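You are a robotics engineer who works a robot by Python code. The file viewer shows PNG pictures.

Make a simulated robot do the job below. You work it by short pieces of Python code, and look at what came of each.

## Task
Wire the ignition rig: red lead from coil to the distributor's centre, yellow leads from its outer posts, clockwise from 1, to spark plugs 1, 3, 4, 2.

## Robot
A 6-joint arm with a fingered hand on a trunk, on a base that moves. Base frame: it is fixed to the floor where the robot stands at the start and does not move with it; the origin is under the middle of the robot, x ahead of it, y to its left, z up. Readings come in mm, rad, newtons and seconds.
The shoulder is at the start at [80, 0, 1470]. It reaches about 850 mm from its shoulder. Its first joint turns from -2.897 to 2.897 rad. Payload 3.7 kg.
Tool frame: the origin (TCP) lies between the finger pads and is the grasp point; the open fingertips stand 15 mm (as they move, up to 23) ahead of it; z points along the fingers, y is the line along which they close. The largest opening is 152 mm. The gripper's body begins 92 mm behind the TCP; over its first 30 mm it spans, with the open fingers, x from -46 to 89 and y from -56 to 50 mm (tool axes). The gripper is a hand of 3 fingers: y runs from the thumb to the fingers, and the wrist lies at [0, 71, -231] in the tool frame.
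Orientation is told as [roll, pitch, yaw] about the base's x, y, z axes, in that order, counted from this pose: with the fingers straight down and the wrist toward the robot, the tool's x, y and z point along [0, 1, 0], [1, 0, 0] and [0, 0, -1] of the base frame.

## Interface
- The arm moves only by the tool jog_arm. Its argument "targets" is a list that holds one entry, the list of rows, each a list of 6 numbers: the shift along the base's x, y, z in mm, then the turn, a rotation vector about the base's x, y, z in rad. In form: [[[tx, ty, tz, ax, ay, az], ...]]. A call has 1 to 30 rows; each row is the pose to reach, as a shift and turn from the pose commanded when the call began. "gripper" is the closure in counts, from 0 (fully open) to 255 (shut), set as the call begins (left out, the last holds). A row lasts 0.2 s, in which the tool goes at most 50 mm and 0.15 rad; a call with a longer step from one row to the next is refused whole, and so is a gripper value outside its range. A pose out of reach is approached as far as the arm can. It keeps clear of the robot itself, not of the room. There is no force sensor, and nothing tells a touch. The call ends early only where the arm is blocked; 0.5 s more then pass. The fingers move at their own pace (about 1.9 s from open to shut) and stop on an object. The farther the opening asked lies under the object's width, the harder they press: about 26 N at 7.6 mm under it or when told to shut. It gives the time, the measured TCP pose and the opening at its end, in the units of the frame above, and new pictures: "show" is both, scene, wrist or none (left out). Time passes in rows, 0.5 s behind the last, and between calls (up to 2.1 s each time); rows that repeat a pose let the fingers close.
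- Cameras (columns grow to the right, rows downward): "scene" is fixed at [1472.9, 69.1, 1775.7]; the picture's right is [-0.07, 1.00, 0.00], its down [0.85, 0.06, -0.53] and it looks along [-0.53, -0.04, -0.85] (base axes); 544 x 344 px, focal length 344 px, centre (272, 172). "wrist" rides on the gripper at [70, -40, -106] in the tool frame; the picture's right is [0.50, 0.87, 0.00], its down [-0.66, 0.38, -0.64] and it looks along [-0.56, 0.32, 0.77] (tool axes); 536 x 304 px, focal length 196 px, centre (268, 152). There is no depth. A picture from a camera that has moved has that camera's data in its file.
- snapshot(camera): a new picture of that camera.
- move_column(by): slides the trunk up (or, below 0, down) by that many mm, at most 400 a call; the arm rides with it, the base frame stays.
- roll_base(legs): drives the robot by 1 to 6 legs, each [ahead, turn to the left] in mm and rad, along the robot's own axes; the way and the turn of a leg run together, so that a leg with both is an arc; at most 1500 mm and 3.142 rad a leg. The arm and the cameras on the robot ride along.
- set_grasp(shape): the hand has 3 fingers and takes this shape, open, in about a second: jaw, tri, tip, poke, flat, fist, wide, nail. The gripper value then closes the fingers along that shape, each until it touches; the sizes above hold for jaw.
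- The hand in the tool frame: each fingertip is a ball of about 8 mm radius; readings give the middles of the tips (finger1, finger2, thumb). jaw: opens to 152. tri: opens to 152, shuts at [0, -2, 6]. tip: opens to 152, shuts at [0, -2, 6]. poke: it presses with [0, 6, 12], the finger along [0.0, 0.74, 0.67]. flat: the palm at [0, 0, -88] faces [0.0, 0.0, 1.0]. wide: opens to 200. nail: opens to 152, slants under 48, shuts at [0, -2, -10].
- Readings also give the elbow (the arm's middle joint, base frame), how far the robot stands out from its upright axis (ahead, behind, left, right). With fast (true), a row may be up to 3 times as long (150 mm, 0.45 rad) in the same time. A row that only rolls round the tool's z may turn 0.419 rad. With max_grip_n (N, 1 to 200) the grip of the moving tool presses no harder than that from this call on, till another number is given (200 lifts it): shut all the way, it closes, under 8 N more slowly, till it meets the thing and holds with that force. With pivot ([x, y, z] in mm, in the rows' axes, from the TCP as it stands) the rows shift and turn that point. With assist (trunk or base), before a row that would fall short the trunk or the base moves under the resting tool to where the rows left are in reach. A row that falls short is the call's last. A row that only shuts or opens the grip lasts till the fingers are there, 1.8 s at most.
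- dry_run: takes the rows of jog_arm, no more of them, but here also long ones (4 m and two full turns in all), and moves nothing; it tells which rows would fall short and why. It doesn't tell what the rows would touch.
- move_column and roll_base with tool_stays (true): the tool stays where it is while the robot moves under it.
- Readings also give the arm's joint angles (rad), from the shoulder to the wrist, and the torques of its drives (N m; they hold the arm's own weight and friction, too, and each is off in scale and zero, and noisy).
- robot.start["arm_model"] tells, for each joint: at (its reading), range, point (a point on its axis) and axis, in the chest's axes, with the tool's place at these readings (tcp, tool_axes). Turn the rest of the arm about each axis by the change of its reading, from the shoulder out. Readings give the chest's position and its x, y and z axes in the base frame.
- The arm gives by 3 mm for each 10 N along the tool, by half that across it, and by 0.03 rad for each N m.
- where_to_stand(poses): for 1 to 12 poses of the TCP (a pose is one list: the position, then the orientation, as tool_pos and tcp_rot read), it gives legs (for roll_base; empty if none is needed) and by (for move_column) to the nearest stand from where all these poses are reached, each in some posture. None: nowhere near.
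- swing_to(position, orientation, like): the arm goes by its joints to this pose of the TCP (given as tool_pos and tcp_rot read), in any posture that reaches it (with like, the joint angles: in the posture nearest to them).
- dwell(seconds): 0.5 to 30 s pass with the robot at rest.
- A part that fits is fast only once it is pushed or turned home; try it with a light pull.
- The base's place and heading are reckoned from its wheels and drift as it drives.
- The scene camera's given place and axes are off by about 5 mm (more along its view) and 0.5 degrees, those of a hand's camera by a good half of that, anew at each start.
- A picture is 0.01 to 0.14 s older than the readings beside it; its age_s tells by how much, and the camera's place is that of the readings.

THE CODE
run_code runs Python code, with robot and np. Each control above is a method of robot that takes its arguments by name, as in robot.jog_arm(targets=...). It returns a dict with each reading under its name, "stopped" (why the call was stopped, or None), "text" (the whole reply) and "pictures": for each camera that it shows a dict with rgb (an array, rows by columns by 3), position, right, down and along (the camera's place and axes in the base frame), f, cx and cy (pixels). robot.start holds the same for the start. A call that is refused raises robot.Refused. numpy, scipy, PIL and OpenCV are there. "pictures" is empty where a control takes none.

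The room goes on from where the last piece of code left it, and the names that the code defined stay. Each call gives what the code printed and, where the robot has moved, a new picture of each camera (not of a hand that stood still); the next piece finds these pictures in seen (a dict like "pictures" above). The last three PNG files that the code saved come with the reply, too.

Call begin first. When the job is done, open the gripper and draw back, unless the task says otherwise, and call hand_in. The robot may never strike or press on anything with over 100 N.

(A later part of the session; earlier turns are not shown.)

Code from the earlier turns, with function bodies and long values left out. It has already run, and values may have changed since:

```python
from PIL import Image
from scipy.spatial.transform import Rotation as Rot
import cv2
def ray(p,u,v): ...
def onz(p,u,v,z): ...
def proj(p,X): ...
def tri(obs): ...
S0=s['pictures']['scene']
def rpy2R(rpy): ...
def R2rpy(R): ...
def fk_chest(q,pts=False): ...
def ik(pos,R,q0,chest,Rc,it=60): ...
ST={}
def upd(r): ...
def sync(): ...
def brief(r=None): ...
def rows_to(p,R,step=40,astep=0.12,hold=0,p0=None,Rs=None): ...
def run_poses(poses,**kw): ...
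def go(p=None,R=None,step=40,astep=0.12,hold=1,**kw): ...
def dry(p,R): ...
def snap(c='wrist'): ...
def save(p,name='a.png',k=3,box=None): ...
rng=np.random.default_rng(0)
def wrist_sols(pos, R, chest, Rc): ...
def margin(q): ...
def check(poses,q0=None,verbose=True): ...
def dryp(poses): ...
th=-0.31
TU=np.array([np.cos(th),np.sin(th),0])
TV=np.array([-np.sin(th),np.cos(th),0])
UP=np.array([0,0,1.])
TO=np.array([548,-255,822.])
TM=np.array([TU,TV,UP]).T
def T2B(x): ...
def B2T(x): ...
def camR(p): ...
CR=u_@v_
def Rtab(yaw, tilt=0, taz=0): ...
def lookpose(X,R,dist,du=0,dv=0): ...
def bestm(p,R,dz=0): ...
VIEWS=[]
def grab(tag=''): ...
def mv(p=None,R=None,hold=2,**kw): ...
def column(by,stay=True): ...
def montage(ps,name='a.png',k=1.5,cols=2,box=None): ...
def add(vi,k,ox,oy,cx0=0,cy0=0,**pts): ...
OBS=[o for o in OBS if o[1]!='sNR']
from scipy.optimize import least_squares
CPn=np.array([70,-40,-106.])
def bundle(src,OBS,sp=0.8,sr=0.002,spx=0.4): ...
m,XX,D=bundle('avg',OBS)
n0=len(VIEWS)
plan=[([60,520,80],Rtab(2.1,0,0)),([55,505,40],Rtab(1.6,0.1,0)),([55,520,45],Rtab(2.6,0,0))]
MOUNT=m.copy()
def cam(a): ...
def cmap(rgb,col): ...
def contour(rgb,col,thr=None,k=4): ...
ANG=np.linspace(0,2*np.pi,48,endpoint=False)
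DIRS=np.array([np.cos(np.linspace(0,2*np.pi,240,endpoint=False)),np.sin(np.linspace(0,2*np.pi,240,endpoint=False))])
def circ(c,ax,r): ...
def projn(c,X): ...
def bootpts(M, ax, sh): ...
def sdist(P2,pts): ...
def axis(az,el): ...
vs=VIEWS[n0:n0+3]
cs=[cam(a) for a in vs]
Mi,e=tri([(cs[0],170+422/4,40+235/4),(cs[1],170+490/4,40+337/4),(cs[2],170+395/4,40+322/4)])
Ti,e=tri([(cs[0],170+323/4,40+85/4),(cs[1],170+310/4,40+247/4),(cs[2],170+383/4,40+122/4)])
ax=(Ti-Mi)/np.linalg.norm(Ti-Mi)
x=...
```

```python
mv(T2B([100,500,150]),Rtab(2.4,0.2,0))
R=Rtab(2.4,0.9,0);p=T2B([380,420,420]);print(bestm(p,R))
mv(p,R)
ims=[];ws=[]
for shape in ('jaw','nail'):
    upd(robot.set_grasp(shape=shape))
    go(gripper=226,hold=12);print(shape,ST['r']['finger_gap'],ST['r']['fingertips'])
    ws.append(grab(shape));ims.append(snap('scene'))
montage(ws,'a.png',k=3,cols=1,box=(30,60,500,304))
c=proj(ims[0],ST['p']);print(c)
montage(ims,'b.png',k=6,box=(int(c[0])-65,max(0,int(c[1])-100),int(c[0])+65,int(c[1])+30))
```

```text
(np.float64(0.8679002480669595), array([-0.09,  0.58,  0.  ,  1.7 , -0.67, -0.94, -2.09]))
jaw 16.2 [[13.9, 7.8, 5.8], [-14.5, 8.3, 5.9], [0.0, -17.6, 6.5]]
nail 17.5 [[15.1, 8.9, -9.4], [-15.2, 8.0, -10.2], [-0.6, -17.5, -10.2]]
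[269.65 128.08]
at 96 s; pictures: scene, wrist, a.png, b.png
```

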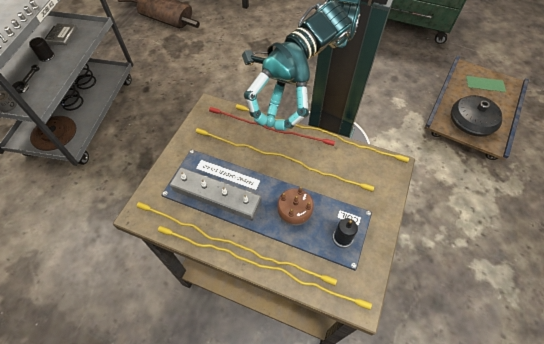

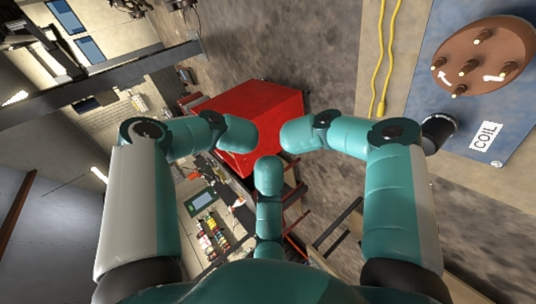

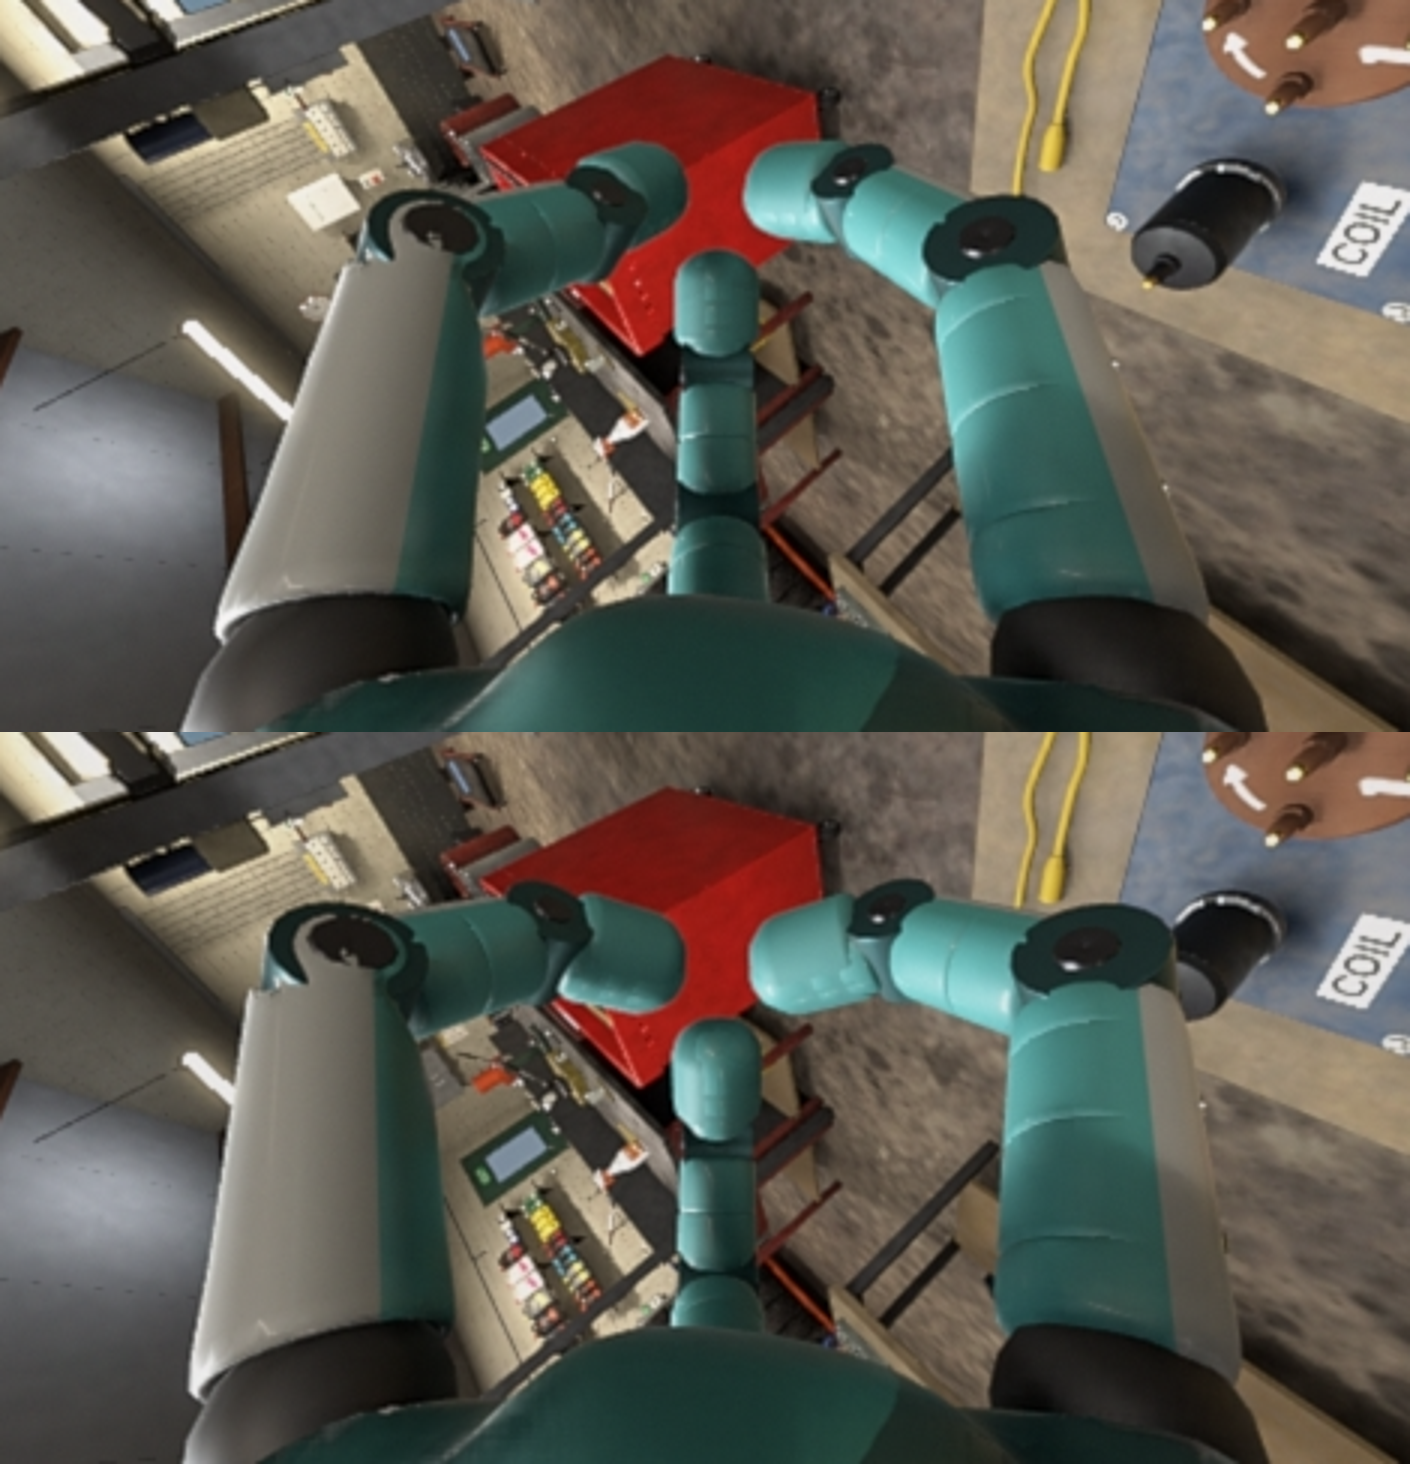

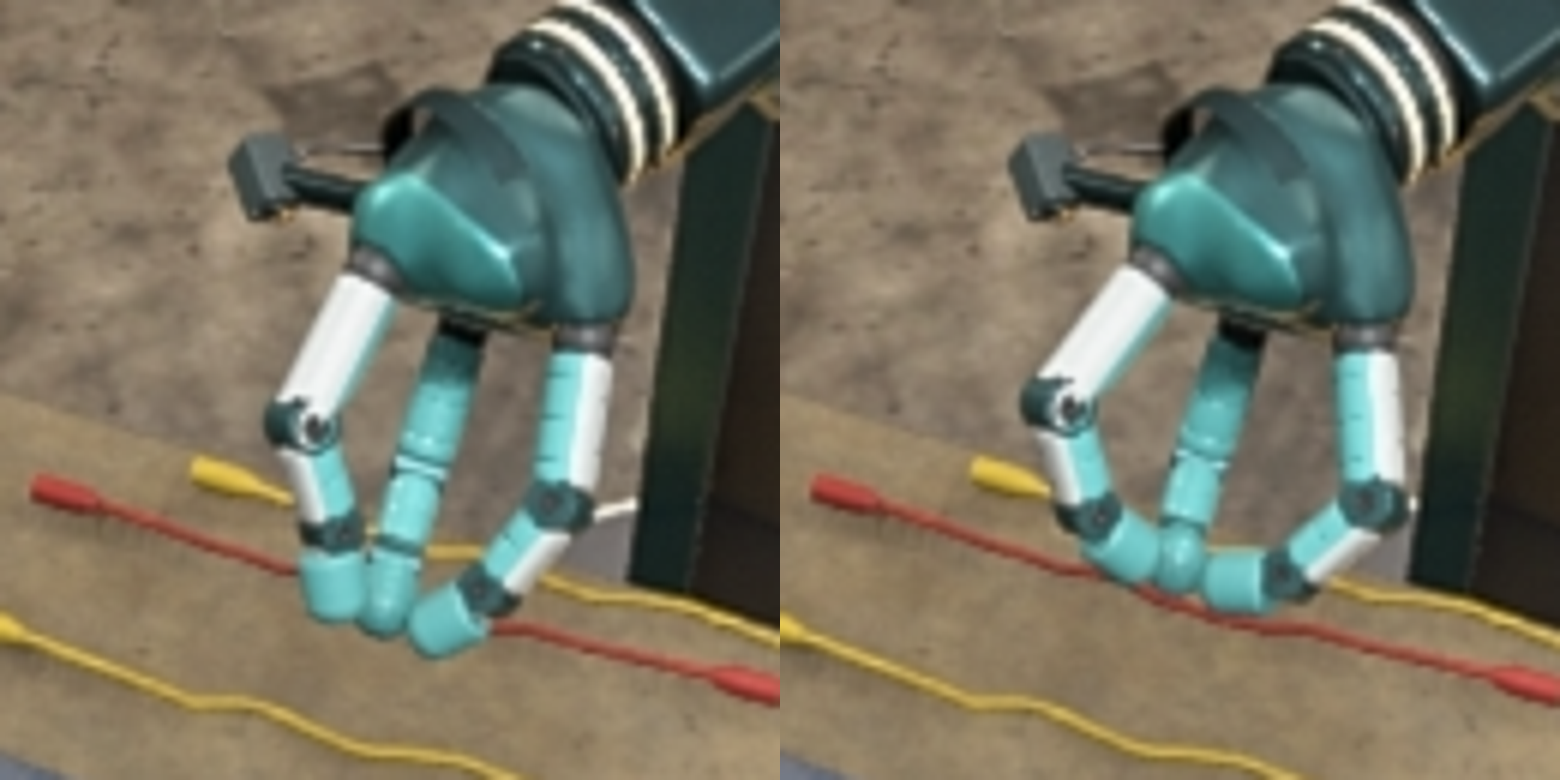

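```python
Rm=CR@Rot.from_rotvec(MOUNT[3:]).as_matrix();CT=dict(position=CPn+CR@MOUNT[:3],right=Rm[:,0],down=Rm[:,1],along=Rm[:,2],f=195.8,cx=268.,cy=152.)
print(CT['position'])
FD=[np.array([np.cos(a),np.sin(a),0]) for a in np.radians([30,150,-90])]
def onfinger(u,v,fi,off):
    n=np.cross([0,0,1],FD[fi]);n*=np.sign(n@CT['position'])
    o,d=ray(CT,u,v);X=o+d*(off-n@o)/(n@d);return np.array([X@FD[fi],X[2]])
for nm,fi,X,Y,off in [('jaw pip1',0,988,237,10),('jaw dip1',0,843,172,8),('jaw pipT',2,440,227,10),('jaw dipT',2,597,185,8),
    ('nail pip1',0,1087,948-732,10),('nail dip1',0,885,910-732,8),('nail pipT',2,352,940-732,10),('nail dipT',2,553,908-732,8)]:
    print(nm,onfinger(X/3+30,Y/3+60,fi,off))
print('open',onfinger(1290/3,386/3,0,10),onfinger(1240/3,240/3,0,8))
def overlay(c,rgb,sets,name='a.png',k=5,box=None):
    box=box or (0,0,rgb.shape[1],rgb.shape[0])
    im=np.array(Image.fromarray(rgb).crop(box).resize((int((box[2]-box[0])*k),int((box[3]-box[1])*k)),Image.BICUBIC))
    for X,colr,hull in sets:
        P=((projn(c,X)-box[:2])*k-0.5)
        if hull: cv2.polylines(im,[cv2.convexHull((P*16).astype(np.int32))],True,colr,1,cv2.LINE_AA,4)
        else:
            for p in P: cv2.circle(im,(int(round(p[0])),int(round(p[1]))),2,colr,-1)
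    if name: Image.fromarray(im).save(name)
    return im
SPH=rng.normal(size=(1500,3));SPH/=np.linalg.norm(SPH,axis=1)[:,None]
i1=overlay(CT,ws[0]['rgb'],[(t+SPH*8,(255,255,0),True) for t in ws[0]['tips']],None,7,(200,90,340,200))
i2=overlay(CT,ws[1]['rgb'],[(t+SPH*8,(255,255,0),True) for t in ws[1]['tips']],None,7,(200,90,340,200))
Image.fromarray(np.hstack([i1,i2])).save('a.png')
```

```text
[  68.06  -41.39 -107.09]
jaw pip1 [ 47.06 -42.24]
jaw dip1 [31.26 -8.13]
jaw pipT [ 50.25 -42.38]
jaw dipT [ 31.47 -13.22]
nail pip1 [ 58.26 -45.38]
nail dip1 [ 37.83 -15.9 ]
nail pipT [ 60.09 -45.26]
nail dipT [ 39.24 -16.64]
open [ 68.02 -50.5 ] [ 80.24 -16.39]
at 96 s; pictures: a.png
```

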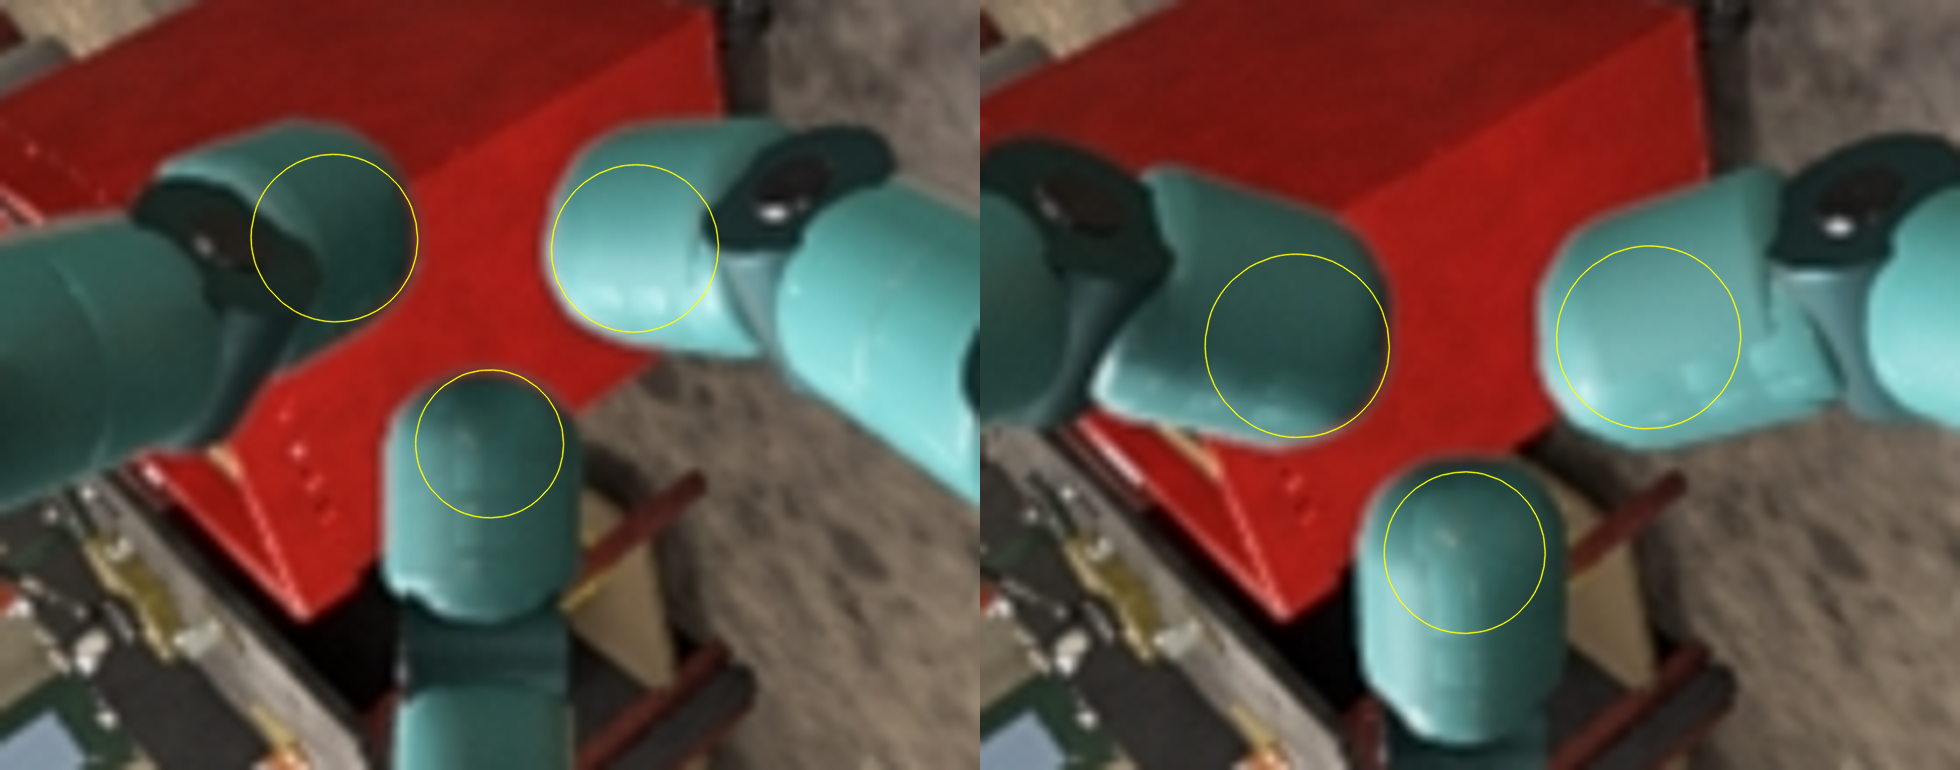

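```python
EZ=np.array([0,0,1.])
def graspR(b,up,phi,top):
    z=np.cos(phi)*b-np.sin(phi)*up;t=np.sin(phi)*b+np.cos(phi)*up
    return np.array([t,np.cross(z,t),z]).T@np.array([FD[top],np.cross(EZ,FD[top]),EZ])
def pinchpt(top,rc=19): return -0.5*rc*FD[top]+6*EZ
def grasppose(M,b,phi,top,s=25,h=0):
    b=np.array([b[0],b[1],0]);b/=np.linalg.norm(b)
    R=graspR(b,UP,phi,top);return np.array(M)-b*s+UP*h-R@pinchpt(top),R
def tdir(a): return np.cos(a)*TU+np.sin(a)*TV
def inspose(X,az,phi,top,s=25):
    # mouth at X, hand leaning towards table azimuth az
    R=graspR(-UP,tdir(az),phi,top);return np.array(X)+UP*s-R@pinchpt(top),R
def sols_at(p,R,chest,hd):
    return wrist_sols(p,R,np.array(chest,float),Rot.from_rotvec([0,0,hd]).as_matrix())
def heading(): return np.arctan2(ST['Rc'][1,0],ST['Rc'][0,0])
RB=x[:3].copy();Rb=-axis(*x[3:5])
phi=np.radians(40)
zs=(1470,1370,1270,1170)
def mrow(p,R):
    o=''
    for cz in zs:
        so=sols_at(p,R,[*ST['chest'][:2],cz],heading())
        o+=' | '+(' '.join('%.2f(%+.1f,%+.1f,%+.1f)'%(margin(q),*q[4:]) for q in so) if so else '-')
    return o
for top in (0,2):
    print('top',top,'left grasp',mrow(*grasppose(RB,Rb,phi,top)))
    print('top',top,'right grasp',mrow(*grasppose(T2B([65,55,8]),-TV,phi,top)))
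    for az in range(-180,180,30):
        print('  coil',az,mrow(*inspose(XX['CO'],np.radians(az),phi,top)))
```

```text
top 0 left grasp  | 0.31(+0.2,-1.6,-1.1) 0.09(+0.2,-1.5,-1.1) | - | - | -
top 0 right grasp  | 0.94(+0.1,-0.5,+1.7) 0.09(-0.0,-0.7,-1.4) | 1.06(+0.0,-0.9,+1.7) | 0.72(+0.0,-1.3,+1.7) | 0.38(+0.0,-1.6,+1.7)
  coil -180  | - | 0.77(-1.1,-1.2,-1.1) | 0.63(-1.1,-1.4,-1.4) | 0.50(-1.0,-1.5,-1.7)
  coil -150  | 0.47(+2.0,+0.5,+1.9) 0.67(-1.2,-0.5,-1.2) | 0.19(+2.5,+0.8,+1.4) 1.17(-0.7,-0.8,-1.8) | 0.97(-0.5,-1.0,-2.0) | 0.74(-0.5,-1.3,-2.2)
  coil -120  | - | 0.14(-2.7,+0.6,+0.2) 0.06(+0.4,-0.6,-2.9) | 0.01(-2.8,+0.9,+0.4) 0.22(+0.3,-0.9,-2.8) | 0.31(+0.3,-1.1,-2.7)
  coil -90  | - | - | 0.40(+1.0,-1.0,+2.6) | 0.12(+0.9,-1.2,+2.9)
  coil -60  | - | - | - | -
  coil -30  | - | - | - | -
  coil 0  | - | - | - | -
  coil 30  | - | - | - | -
  coil 60  | - | - | - | -
  coil 90  | - | - | - | -
  coil 120  | - | - | - | -
  coil 150  | - | - | - | -
top 2 left grasp  | - | 0.04(-2.0,-1.6,+0.1) | - | 0.02(+1.8,-2.0,+2.1)
top 2 right grasp  | - | 0.80(-1.7,-1.2,-1.2) 0.03(+1.2,-1.5,-0.1) | 0.82(-1.5,-1.2,-1.7) | 0.75(-1.4,-1.2,-2.1)
  coil -180  | - | 0.45(-0.0,-1.6,+0.4) | 0.10(-0.0,-1.9,+0.4) | -
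  coil -150  | - | 0.41(-0.0,-1.6,-0.2) | 0.08(-0.0,-1.9,-0.2) | -
  coil -120  | - | - | 0.32(-0.0,-1.6,-0.9) 0.08(-0.0,-1.5,-0.9) | 0.11(-0.0,-1.9,-0.9)
  coil -90  | - | - | - | -
  coil -60  | - | - | - | -
  coil -30  | - | - | - | -
  coil 0  | - | - | - | -
  coil 30  | - | - | - | -
  coil 60  | - | - | - | -
  coil 90  | - | - | - | -
  coil 120  | - | - | - | -
  coil 150  | - | - | - | -
at 96 s; pictures: none, as the robot has not moved
```

```python
def stand(u,v,hd,cz):
    c=T2B([u,v,0]);c[2]=cz;return c,hd+th
def pm(pose,st):
    so=sols_at(*pose,*st);so=[q for q in so if q[5]<-0.15 and abs(q[0])<2.0]
    return max([margin(q) for q in so]) if so else -1
def mmap(poses,u,hd,vs_,zs=(1470,1370,1270,1170)):
    print('      '+' '.join('%5d'%v for v in vs_))
    for cz in zs:
        print(cz,' '.join(('%5.2f'%m_ if m_>0 else '    -') for m_ in [min(pm(P,stand(u,v,hd,cz)) for P in poses) for v in vs_]))
V=range(200,1000,75)
print('grasp left red');mmap([grasppose(RB,Rb,phi,0)],-300,0,V)
for az in (180,150,120):
    for top in (0,2):
        print('coil',az,'top',top);mmap([inspose(XX['CO'],np.radians(az),phi,top)],-300,0,V)
for n,uv,z in [('dolly',(458,58),150),('dolly',(528,68),150),('dolly',(513,158),150),('dolly',(427,126),150),('cart',(128,82),0),('cart',(84,162),0),('green',(372,24),0),('green',(440,42),0)]:
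    print(n,B2T(onz(S0,*uv,z))[:2])
c=cam(VIEWS[0])
for uv in [(625/3,435/3),(680/3,515/3)]:print('red chest',B2T(onz(c,*uv,0)))
c=cam(VIEWS[1])
for uv in [(560/3,850/3),(592/3,650/3)]:print('bench leg',B2T(onz(c,*uv,0)))
```

```text
grasp left red
        200   275   350   425   500   575   650   725   800   875   950
1470  0.43  0.28  0.18  0.13  0.17     -     -     -     -     -     -
1370  0.03     -     -     -     -     -     -     -     -     -     -
1270     -     -     -     -     -     -     -     -     -     -     -
1170     -     -     -     -     -     -     -     -     -     -     -
coil 180 top 0
        200   275   350   425   500   575   650   725   800   875   950
1470     -     -     -  0.49  0.90  1.02  1.15  1.21  1.15  1.01  0.73
1370     -     -  0.64  0.66  0.73  0.82  0.93  0.97  1.02  0.86  0.67
1270     -     -  0.49  0.51  0.56  0.62  0.69  0.75  0.80  0.73  0.61
1170     -  0.42  0.38  0.39  0.41  0.43  0.47  0.52  0.59  0.66  0.58
coil 180 top 2
        200   275   350   425   500   575   650   725   800   875   950
1470     -     -     -  0.49  0.44  0.38  0.36  0.39  0.46  0.31     -
1370     -     -  0.38  0.18  0.08  0.03  0.01  0.04  0.09  0.20  0.45
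1270     -     -  0.05     -     -     -     -     -     -     -  0.10
1170     -     -     -     -     -     -     -     -     -     -     -
coil 150 top 0
        200   275   350   425   500   575   650   725   800   875   950
1470     -     -     -     -     -     -  0.62  0.74  0.85  0.78  0.56
1370     -     -     -     -  0.32  0.36  0.46  0.57  0.71  0.85  1.00
1270     -     -     -  0.20  0.18  0.24  0.33  0.43  0.54  0.67  0.80
1170     -     -     -  0.08  0.10  0.16  0.23  0.31  0.40  0.50  0.62
coil 150 top 2
        200   275   350   425   500   575   650   725   800   875   950
1470     -     -     -     -  0.37  0.48  0.42  0.42  0.46  0.51     -
1370     -     -     -  0.39  0.20  0.11  0.06  0.06  0.09  0.17  0.33
1270     -     -     -  0.06     -     -     -     -     -     -  0.02
1170     -     -     -     -     -     -     -     -     -     -     -
coil 120 top 0
        200   275   350   425   500   575   650   725   800   875   950
1470     -     -     -     -     -     -     -     -     -     -     -
1370     -     -     -     -     -     -     -     -  0.34  0.35     -
1270     -     -     -     -     -     -  0.00  0.06  0.17  0.29  0.43
1170     -     -     -     -     -     -     -     -  0.09  0.20  0.33
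coil 120 top 2
        200   275   350   425   500   575   650   725   800   875   950
1470     -     -     -     -     -     -     -  0.29     -     -     -
1370     -     -     -     -     -  0.33  0.23  0.20  0.22  0.30     -
1270     -     -     -     -  0.19  0.02     -     -     -     -  0.14
1170     -     -     -     -     -     -     -     -     -     -     -
dolly [-1522.36  1071.35]
dolly [-1595.89  1527.89]
dolly [-761.11 1453.95]
dolly [-817.06  962.58]
cart [ -572.84 -1081.27]
cart [ 118.79 -930.26]
green [-1903.1   407.4]
green [-1877.36   962.5 ]
red chest [1619.96 1218.45 -822.  ]
red chest [1661.58 1611.64 -822.  ]
bench leg [1417.05 4361.93 -822.  ]
bench leg [ 935.63 2270.55 -822.  ]
at 96 s; pictures: none, as the robot has not moved
```

```python
def handsph(r=19,shape='jaw'):
    S=[]
    f=np.clip((r-17)/67,0,1);dip=np.array([31+49*f,-10-6*f]);pip=np.array([49+19*f,-42-8*f]);tip=np.array([r,6]);bas=np.array([38,-100])
    for d in FD:
        for a,b,ra,rb,n in ((tip,dip,9,11,3),(dip,pip,10,11,4),(pip,bas,13,13,5)):
            for t in np.linspace(0,1,n):
                c=a+(b-a)*t;S.append([*(d*c[0]+EZ*c[1]),ra+(rb-ra)*t])
    S+=[[0,0,-130,45],[0,20,-165,45],[70,-40,-112,22]]+[[*(d*35+EZ*-115),22] for d in FD]+[[0,45,-200,48],[0,71,-231,58]]
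    return np.array(S)
OFF=np.zeros(3)   # shift of the table model in the reckoned base frame
POSTS={'CO':(373,643,127),'DC':(353,489,117),'DF':(390,489,107),'DL':(353,526,107),'DN':(316,489,107),'DR':(353,452,107),'P1':(387,349,84),'P2':(387,281,84),'P3':(387,213,84),'P4':(387,145,84)}
ON=set()
def sdbox(P,lo,hi):
    c=(np.array(lo)+hi)/2;h=(np.array(hi)-lo)/2;q=abs(P-c)-h
    return np.linalg.norm(np.maximum(q,0),axis=1)+np.minimum(q.max(1),0)
def sdcyl(P,c,r,z0,z1):
    q=np.c_[np.hypot(P[:,0]-c[0],P[:,1]-c[1])-r,abs(P[:,2]-(z0+z1)/2)-(z1-z0)/2]
    return np.linalg.norm(np.maximum(q,0),axis=1)+np.minimum(q.max(1),0)
def envd(P,skip=()):
    D={'table':sdbox(P,(0,0,-100),(570,795,0)),'plate':sdbox(P,(255,80,0),(452,708,7)),'block':sdbox(P,(355,112,0),(419,382,50)),
       'cap':sdcyl(P,POSTS['DC'],51,0,78),'coil':sdcyl(P,POSTS['CO'],26,0,98)}
    for n,c in POSTS.items():
        D[n]=sdcyl(P,c,8.5,0,c[2]+25) if n in ON else sdcyl(P,c,6.5,0,c[2])
    return {k:v for k,v in D.items() if k not in skip}
def clear(p,R,r=19,skip=(),q=None,st=None):
    S=handsph(r);P=(p+S[:,:3]@R.T);rad=S[:,3]
    if q is not None:
        ch,hd=st or (ST['chest'],heading());_,_,J,_=fk_chest(q,True);J=ch+J@Rot.from_rotvec([0,0,hd]).as_matrix().T
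        P=np.vstack([P,[J[2]+(J[4]-J[2])*t for t in np.linspace(0,1,6)]]);rad=np.r_[rad,[62]*6]
    D=envd((P-TO)@TM,skip);k=min(D,key=lambda k:(D[k]-rad).min())
    return round(float((D[k]-rad).min()),1),k,int(np.argmin(D[k]-rad))
def fkw(q):
    p,R=fk_chest(q);return ST['chest']+ST['Rc']@p,ST['Rc']@R
def currad(): return (ST['r']['finger_gap']+16)/2
def jpath(p,R,pick=None):
    so=[q for q in wrist_sols(p,R,ST['chest'],ST['Rc']) if q[5]<-0.1 and abs(q[0])<2.2]
    if not so: raise Exception('no IK')
    q1=min(so,key=lambda q:np.abs(q-ST['q']).sum()) if pick is None else so[pick]
    q0=min(wrist_sols(ST['cp'],ST['cR'],ST['chest'],ST['Rc']) or [ST['q']],key=lambda q:np.abs(q-ST['q']).sum())
    for n in range(1,200):
        Q=[q0+(q1-q0)*k/n for k in range(n+1)];Ps=[fkw(q) for q in Q]
        if all(np.linalg.norm(a[0]-b[0])<38 and Rot.from_matrix(a[1]@b[1].T).magnitude()<0.125 for a,b in zip(Ps,Ps[1:])) and np.abs(q1-q0).max()/n<0.16:break
    Ps=Ps[1:-1]+[(np.array(p,float),R)]
    return Ps,Q[1:]
def jmove(p,R,minclr=25,hold=2,do=True,**kw):
    Ps,Q=jpath(p,R);cl=min(clear(a,b,currad(),q=q) for (a,b),q in zip(Ps,Q))
    T=np.array([B2T(a) for a,b in Ps])
    print('jpath',len(Ps),'clear',cl,'box',T.min(0).round(),T.max(0).round(),'q',Q[-1])
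    if cl[0]<minclr: raise Exception('too close')
    if do:return run_poses(Ps+[Ps[-1]]*hold,**kw)
def grip(g,n=6,**kw): return go(gripper=int(g),hold=n,**kw)
def tipsT(): return np.array([B2T(ST['p']+ST['R']@np.array(t)) for t in ST['r']['fingertips']])
upd(robot.set_grasp(shape='jaw'));grip(190,10)
pg,Rg=grasppose(RB,Rb,phi,0)
print(clear(pg,Rg,26),bestm(pg+[0,0,40],Rg),bestm(pg+[0,0,80],Rg),bestm(pg+[0,0,120],Rg),ST['chest'])
jmove(pg+[0,0,50],Rg,do=False)
```

```text
(-3.7, 'table', 12) (np.float64(0.03990552466160624), array([ 0.19,  0.39,  0.  ,  0.88,  0.25, -1.97, -1.03])) (-1, None) (-1, None) [ 348.3  266.9 1469.4]
Traceback (most recent call last):
  File "code23", line 57, in <module>
    jmove(pg+[0,0,50],Rg,do=False)
    ~~~~~^^^^^^^^^^^^^^^^^^^^^^^^^
  File "code23", line 47, in jmove
    Ps,Q=jpath(p,R);cl=min(clear(a,b,currad(),q=q) for (a,b),q in zip(Ps,Q))
         ~~~~~^^^^^
  File "code23", line 38, in jpath
    if not so: raise Exception('no IK')
               ^^^^^^^^^^^^^^^^^^^^^^^^
Exception: no IK
at 102 s; pictures: scene, wrist
```

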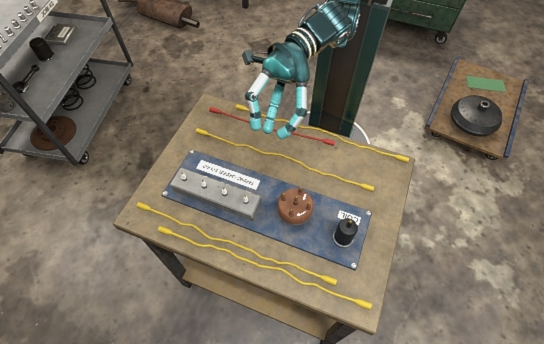

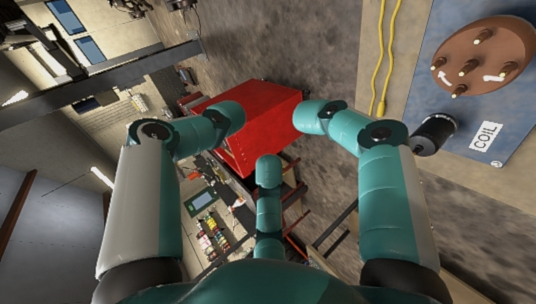

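```python
def smap(poses,us,vs_,hd=0,zs=(1470,1400,1330,1260)):
    print('      '+' '.join('%8d'%v for v in vs_))
    for u in us:
        o=''
        for v in vs_:
            b=max((min(pm(P,stand(u,v,hd,cz)) for P in poses),cz) for cz in zs)
            o+=' %4.2f/%3d'%(b[0],b[1]//10) if b[0]>0 else '        -'
        print('%5d'%u,o)
print('left');smap([(pg,Rg),(pg+[0,0,50],Rg)],(-300,-370,-440,-510),range(-50,600,75))
p2,R2=grasppose(T2B([65,55,8]),-TV,phi,0)
print('right');smap([(p2,R2),(p2+[0,0,50],R2)],(-300,-370,-440,-510),range(-50,700,75))
```

```text
left
           -50       25      100      175      250      325      400      475      550
 -300  0.17/126 0.15/133 0.17/140 0.25/147 0.11/147        -        -        -        -
 -370         - 0.04/126 0.03/133 0.08/140        -        -        -        -        -
 -440         -        -        -        -        -        -        -        -        -
 -510         -        -        -        -        -        -        -        -        -
right
           -50       25      100      175      250      325      400      475      550      625
 -300  0.10/147 0.07/126 0.17/133 0.39/133 0.58/140 0.87/147 1.06/147 0.99/147 1.04/140 0.88/133
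 -370  0.09/126 0.19/126 0.25/126 0.45/133 0.59/133 0.85/140 0.97/140 1.08/140 0.90/133 0.78/126
 -440  0.09/126 0.25/126 0.36/126 0.45/133 0.65/133 0.78/133 0.99/140 0.92/133 0.85/133 0.71/126
 -510  0.04/126 0.22/126 0.38/126 0.53/126 0.59/133 0.77/133 0.94/133 0.84/126 0.68/126        -
at 102 s; pictures: none, as the robot has not moved
```

```python
Rv=graspR(np.array([Rb[0],Rb[1],0]),UP,np.radians(70),0)
pv=pg+[0,0,110]
print(bestm(pv,Rv))
for ph,h in ((60,80),(50,60),(45,45),(40,35)):
    print(ph,h,bestm(*grasppose(RB,Rb,np.radians(ph),0,h=h)))
jmove(pg+[0,0,35],Rg,do=False,minclr=-100)
```

```text
(-1, None)
60 80 (-1, None)
50 60 (-1, None)
45 45 (-1, None)
40 35 (np.float64(0.06744485722151117), array([ 0.19,  0.4 ,  0.  ,  0.84,  0.25, -1.94, -1.04]))
jpath 21 clear (30.1, 'table', 24) box [ 57. 421.  54.] [377. 502. 389.] q [ 0.19  0.4   0.    0.84  0.25 -1.94 -1.04]
at 102 s; pictures: none, as the robot has not moved
```

```python
jmove(pg+[0,0,32],Rg,minclr=20,hold=3);brief();print(tipsT(),ST['r']['fingertips'])
a=grab('pre');c=cam(a);SH=(8.35,29.5,41.5,4.5)
overlay(c,a['rgb'],[(bootpts(RB,-Rb,SH),(0,255,0),True)],'a.png',5,(130,20,430,230))
sc=snap('scene');save(sc,'b.png',6,(230,60,430,200))
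```

```text
jpath 21 clear (27.1, 'table', 24) box [ 57. 421.  51.] [377. 502. 389.] q [ 0.19  0.41  0.    0.82  0.25 -1.92 -1.04]
pos [755.6, 207.3, 873.6] rot [0.8, -0.39, 0.087] gap 39.6 q [0.187, 0.405, 0.0, 0.827, 0.25, -1.93, -1.033] stop None
[[ 56.16 526.41  68.9 ]
 [ 81.09 499.53  36.68]
 [ 32.81 499.17  37.5 ]] [[24.0, 14.3, 6.3], [-24.8, 13.7, 5.7], [0.7, -27.3, 6.5]]
at 107 s; pictures: scene, wrist, a.png, b.png
```

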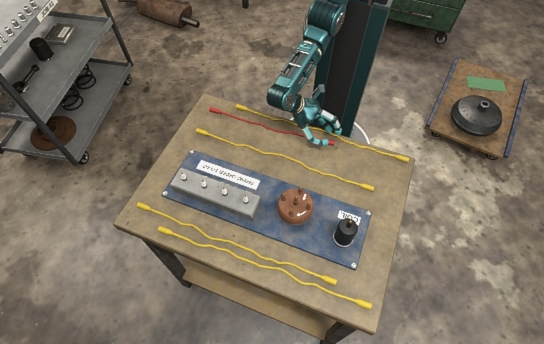

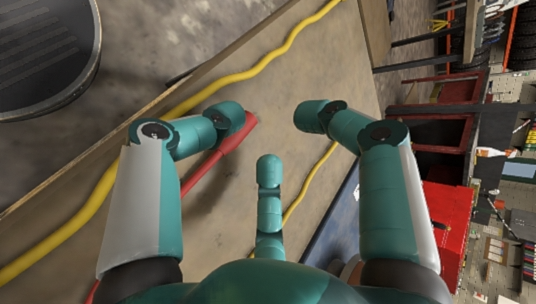

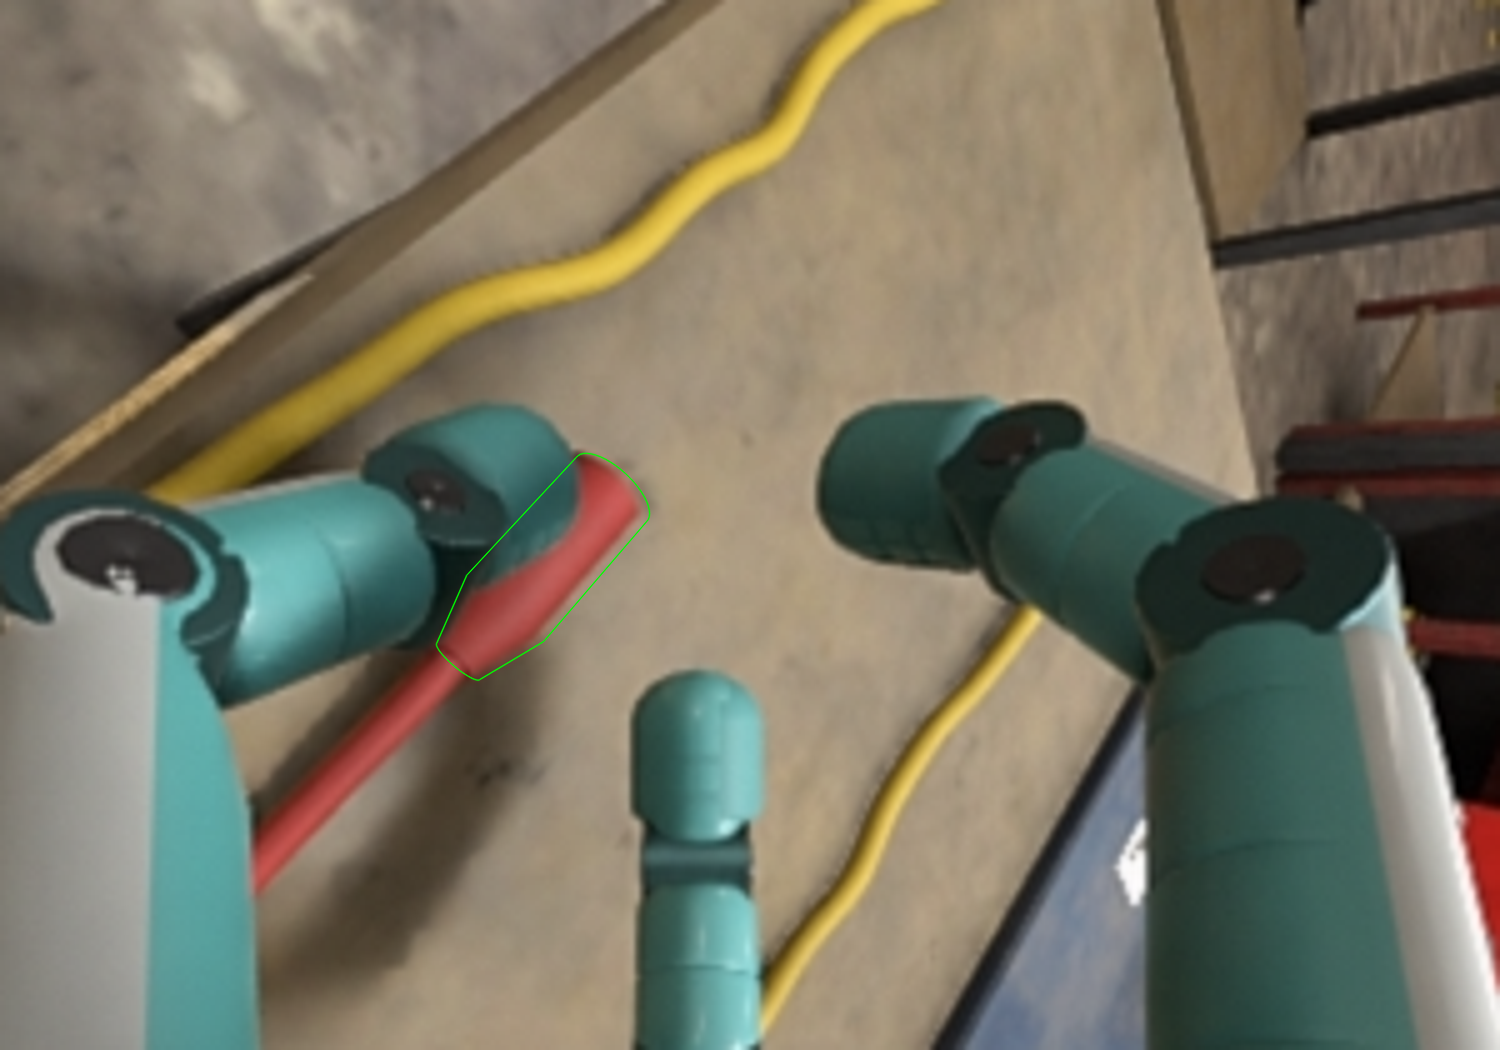

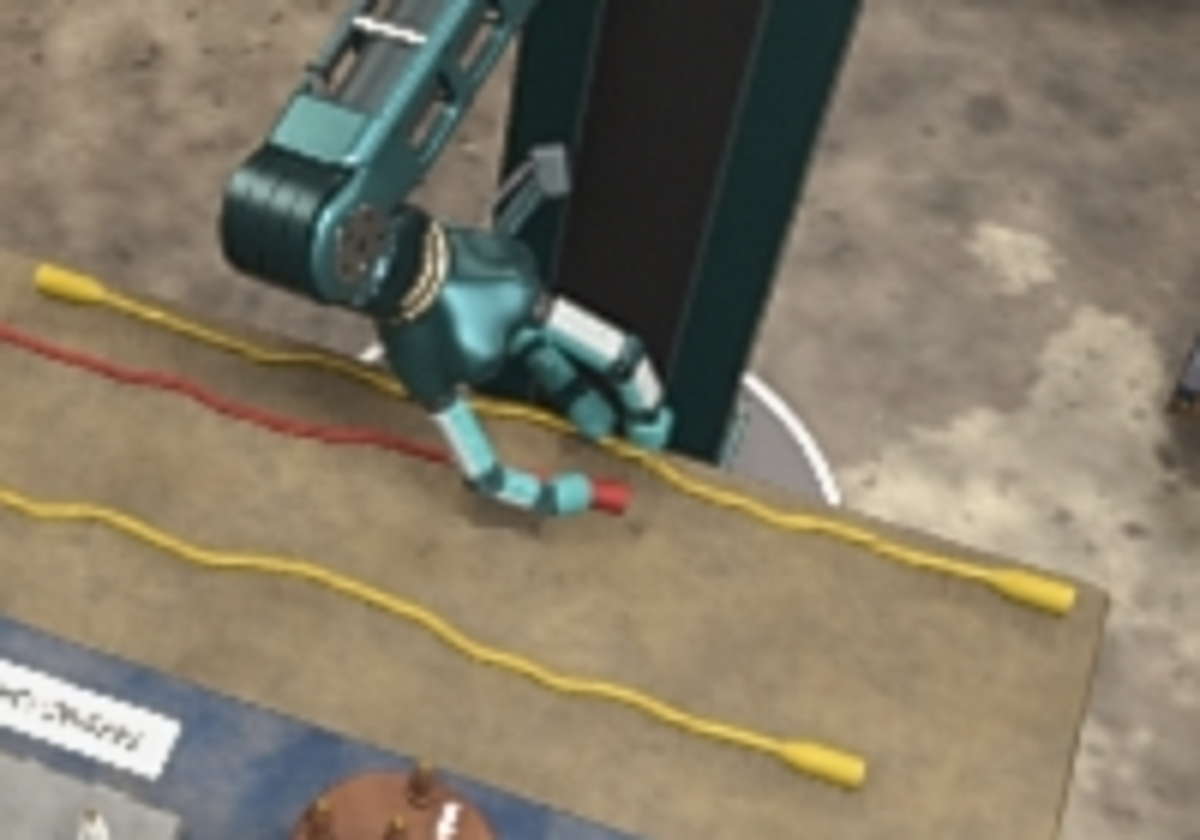

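```python
grip(200,6)
def st_(tag=''):
    T=tipsT();print(tag,'cmd-meas',(ST['cp']-ST['p'])@TM,'gap',ST['r']['finger_gap'],'tipsT',T.round(1).tolist(),'tool',ST['r']['fingertips'],'tq',ST['r']['joint torques'])
for h in (15,7,5,3,1.5):
    go(pg+[0,0,h],Rg,step=8,hold=2);st_(h)
a=grab('low');c=cam(a)
overlay(c,a['rgb'],[(bootpts(RB,-Rb,SH),(0,255,0),True)],'a.png',5,(130,20,430,230))
```

```text
15 cmd-meas [-0.6  -1.52 -0.89] gap 33.4 tipsT [[56.4, 524.1, 49.7], [78.2, 501.6, 21.7], [35.9, 499.6, 21.6]] tool [[21.0, 12.1, 5.9], [-21.0, 11.9, 6.0], [0.0, -24.9, 6.0]] tq [-0.35, 7.9, -0.33, 1.95, 0.37, -0.4, -0.09]
7 cmd-meas [ 0.14 -0.86 -1.59] gap 33.4 tipsT [[55.7, 523.4, 42.4], [77.5, 501.0, 14.4], [35.1, 499.0, 14.3]] tool [[21.0, 12.1, 5.9], [-21.0, 11.9, 6.0], [0.0, -24.9, 6.0]] tq [-0.29, 8.0, -0.39, 2.31, 0.41, -0.56, -0.05]
5 cmd-meas [-0.15 -0.95 -1.49] gap 33.4 tipsT [[56.0, 523.5, 40.3], [77.7, 501.0, 12.3], [35.4, 499.1, 12.2]] tool [[21.0, 12.1, 5.9], [-21.0, 11.9, 6.0], [0.0, -24.9, 6.0]] tq [-0.09, 8.17, -0.37, 2.3, 0.41, -0.5, -0.09]
3 cmd-meas [ 0.12 -0.14 -0.09] gap 33.4 tipsT [[55.7, 522.7, 36.9], [77.5, 500.2, 8.9], [35.2, 498.3, 8.8]] tool [[21.0, 12.1, 5.9], [-21.0, 11.9, 6.0], [0.0, -24.9, 6.0]] tq [-0.23, 8.64, -0.35, 1.95, 0.41, -0.41, -0.13]
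1.5 cmd-meas [-0.65 -0.38 -0.79] gap 33.4 tipsT [[56.5, 523.0, 36.1], [78.2, 500.5, 8.1], [35.9, 498.5, 8.0]] tool [[21.0, 12.1, 5.9], [-21.0, 11.9, 6.0], [0.0, -24.9, 6.0]] tq [-0.33, 7.99, -0.23, 2.09, 0.41, -0.5, -0.09]
at 113 s; pictures: scene, wrist, a.png
```

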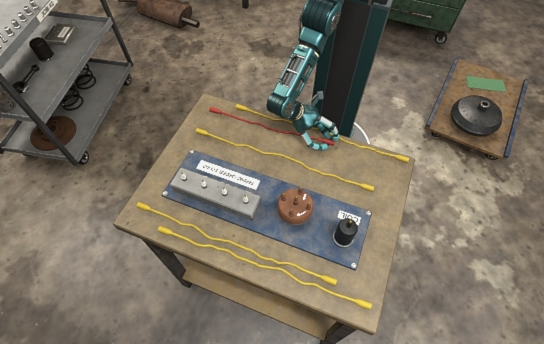

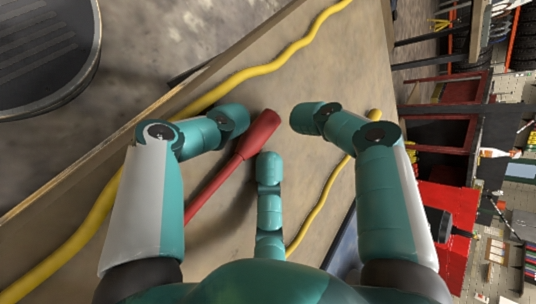

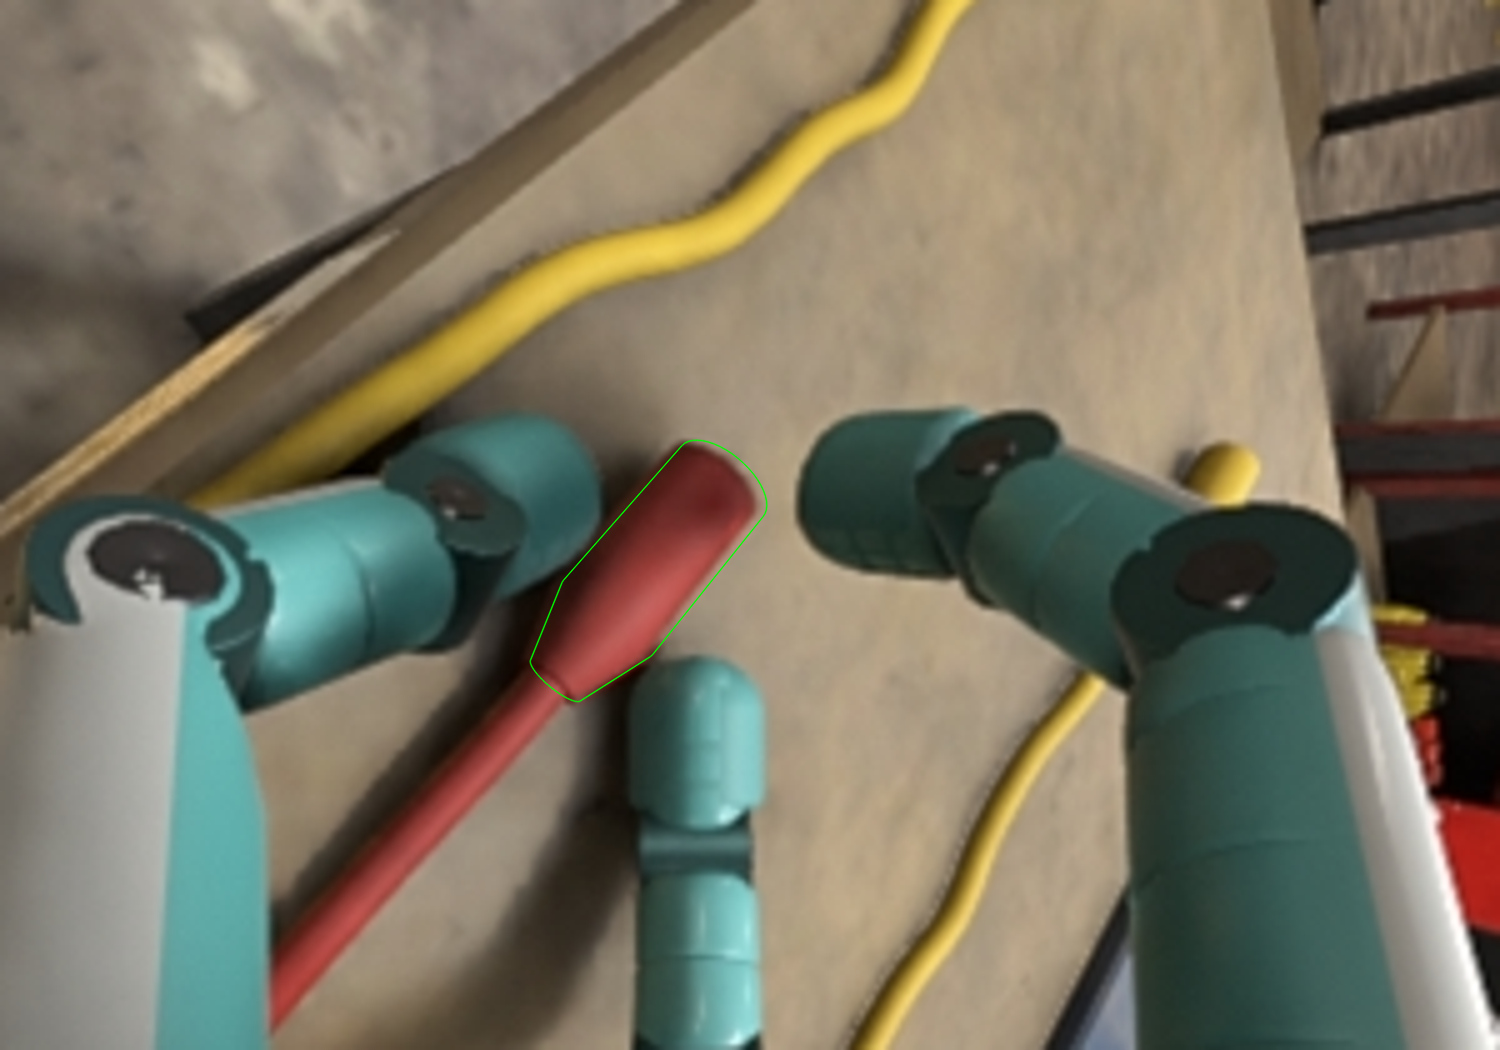

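```python
t0=np.array(ST['r']['fingertips'])
for h in (0.3,-1,-2,-3,-4):
    go(pg+[0,0,h],Rg,step=8,hold=2);st_(h)
    if np.abs(np.array(ST['r']['fingertips'])-t0).max()>0.35:break
```

```text
0.3 cmd-meas [-0.4  -1.14 -1.49] gap 34.0 tipsT [[56.2, 523.7, 35.6], [78.0, 501.2, 7.6], [36.9, 499.8, 7.8]] tool [[21.0, 12.1, 5.9], [-21.0, 11.9, 6.0], [-0.2, -23.6, 6.2]] tq [-0.23, 8.51, -0.18, 1.83, 0.24, -0.16, 0.03]
at 114 s; pictures: scene, wrist
```

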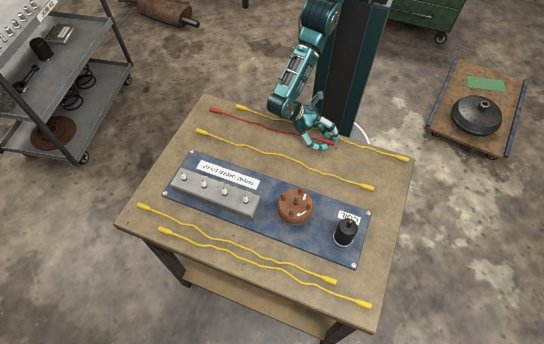

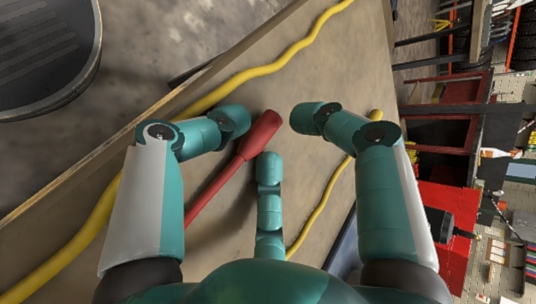

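```python
go(pg+[0,0,-1.3],Rg,gripper=210,hold=3);st_('210');a1=grab()
go(pg+[0,0,-2.5],Rg,gripper=219,hold=3);st_('219');a2=grab()
go(gripper=255,max_grip_n=10,hold=10);st_('255');a3=grab()
montage([a1,a2,a3],'a.png',k=5,box=(190,70,350,200))
print(ST['r']['text'])
```

```text
210 cmd-meas [-0.41 -1.46  0.31] gap 24.9 tipsT [[56.3, 519.3, 28.4], [72.2, 502.2, 7.3], [41.4, 501.7, 7.2]] tool [[15.9, 9.0, 4.7], [-15.6, 8.4, 4.8], [0.2, -18.1, 5.4]] tq [-0.36, 8.11, -0.36, 1.7, 0.34, -0.39, -0.05]
219 cmd-meas [ 0.81 -0.02 -1.39] gap 21.4 tipsT [[54.4, 515.1, 26.5], [71.1, 502.1, 8.2], [40.4, 500.5, 8.3]] tool [[13.2, 6.5, 4.2], [-14.7, 9.1, 5.5], [0.6, -17.6, 5.3]] tq [-0.18, 8.4, -0.24, 1.77, 0.31, -0.36, -0.04]
255 cmd-meas [ 0.88  0.11 -1.49] gap 17.5 tipsT [[56.0, 508.2, 22.4], [69.6, 501.7, 8.3], [42.1, 500.5, 8.4]] tool [[5.9, 3.9, 1.7], [-14.1, 7.8, 5.3], [-0.3, -16.1, 5.3]] tq [-0.41, 8.36, -0.25, 1.64, 0.26, -0.37, 0.0]
t: 119.4
tool_pos: [754.4, 206.4, 840.1]
tcp_rot: [0.8, -0.391, 0.089]
finger_gap: 17.5
shape: jaw
fingertips: [[5.9, 3.9, 1.7], [-14.1, 7.8, 5.3], [-0.3, -16.1, 5.3]]
joint angles: [0.188, 0.569, 0.0, 0.356, 0.234, -1.634, -1.112]
joint torques: [-0.41, 8.36, -0.25, 1.64, 0.26, -0.37, 0.0]
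elbow: [610.7, 129.2, 1201.9]
joints allow a turn about the tool's z of: [0.0, -1.92]
trunk travel left (down, up): [-830.0, 10.0]
robot x, y, heading: [348.0, 270.7, -0.33]
stands out: [534.0, 268.0, 304.0, 304.0]
chest position: [348.1, 266.8, 1469.4]
chest axes: [[0.9463, -0.3233, 0.0001], [0.3233, 0.9463, 0.0001], [-0.0001, -0.0001, 1.0]]
at 119 s; pictures: scene, wrist, a.png
```

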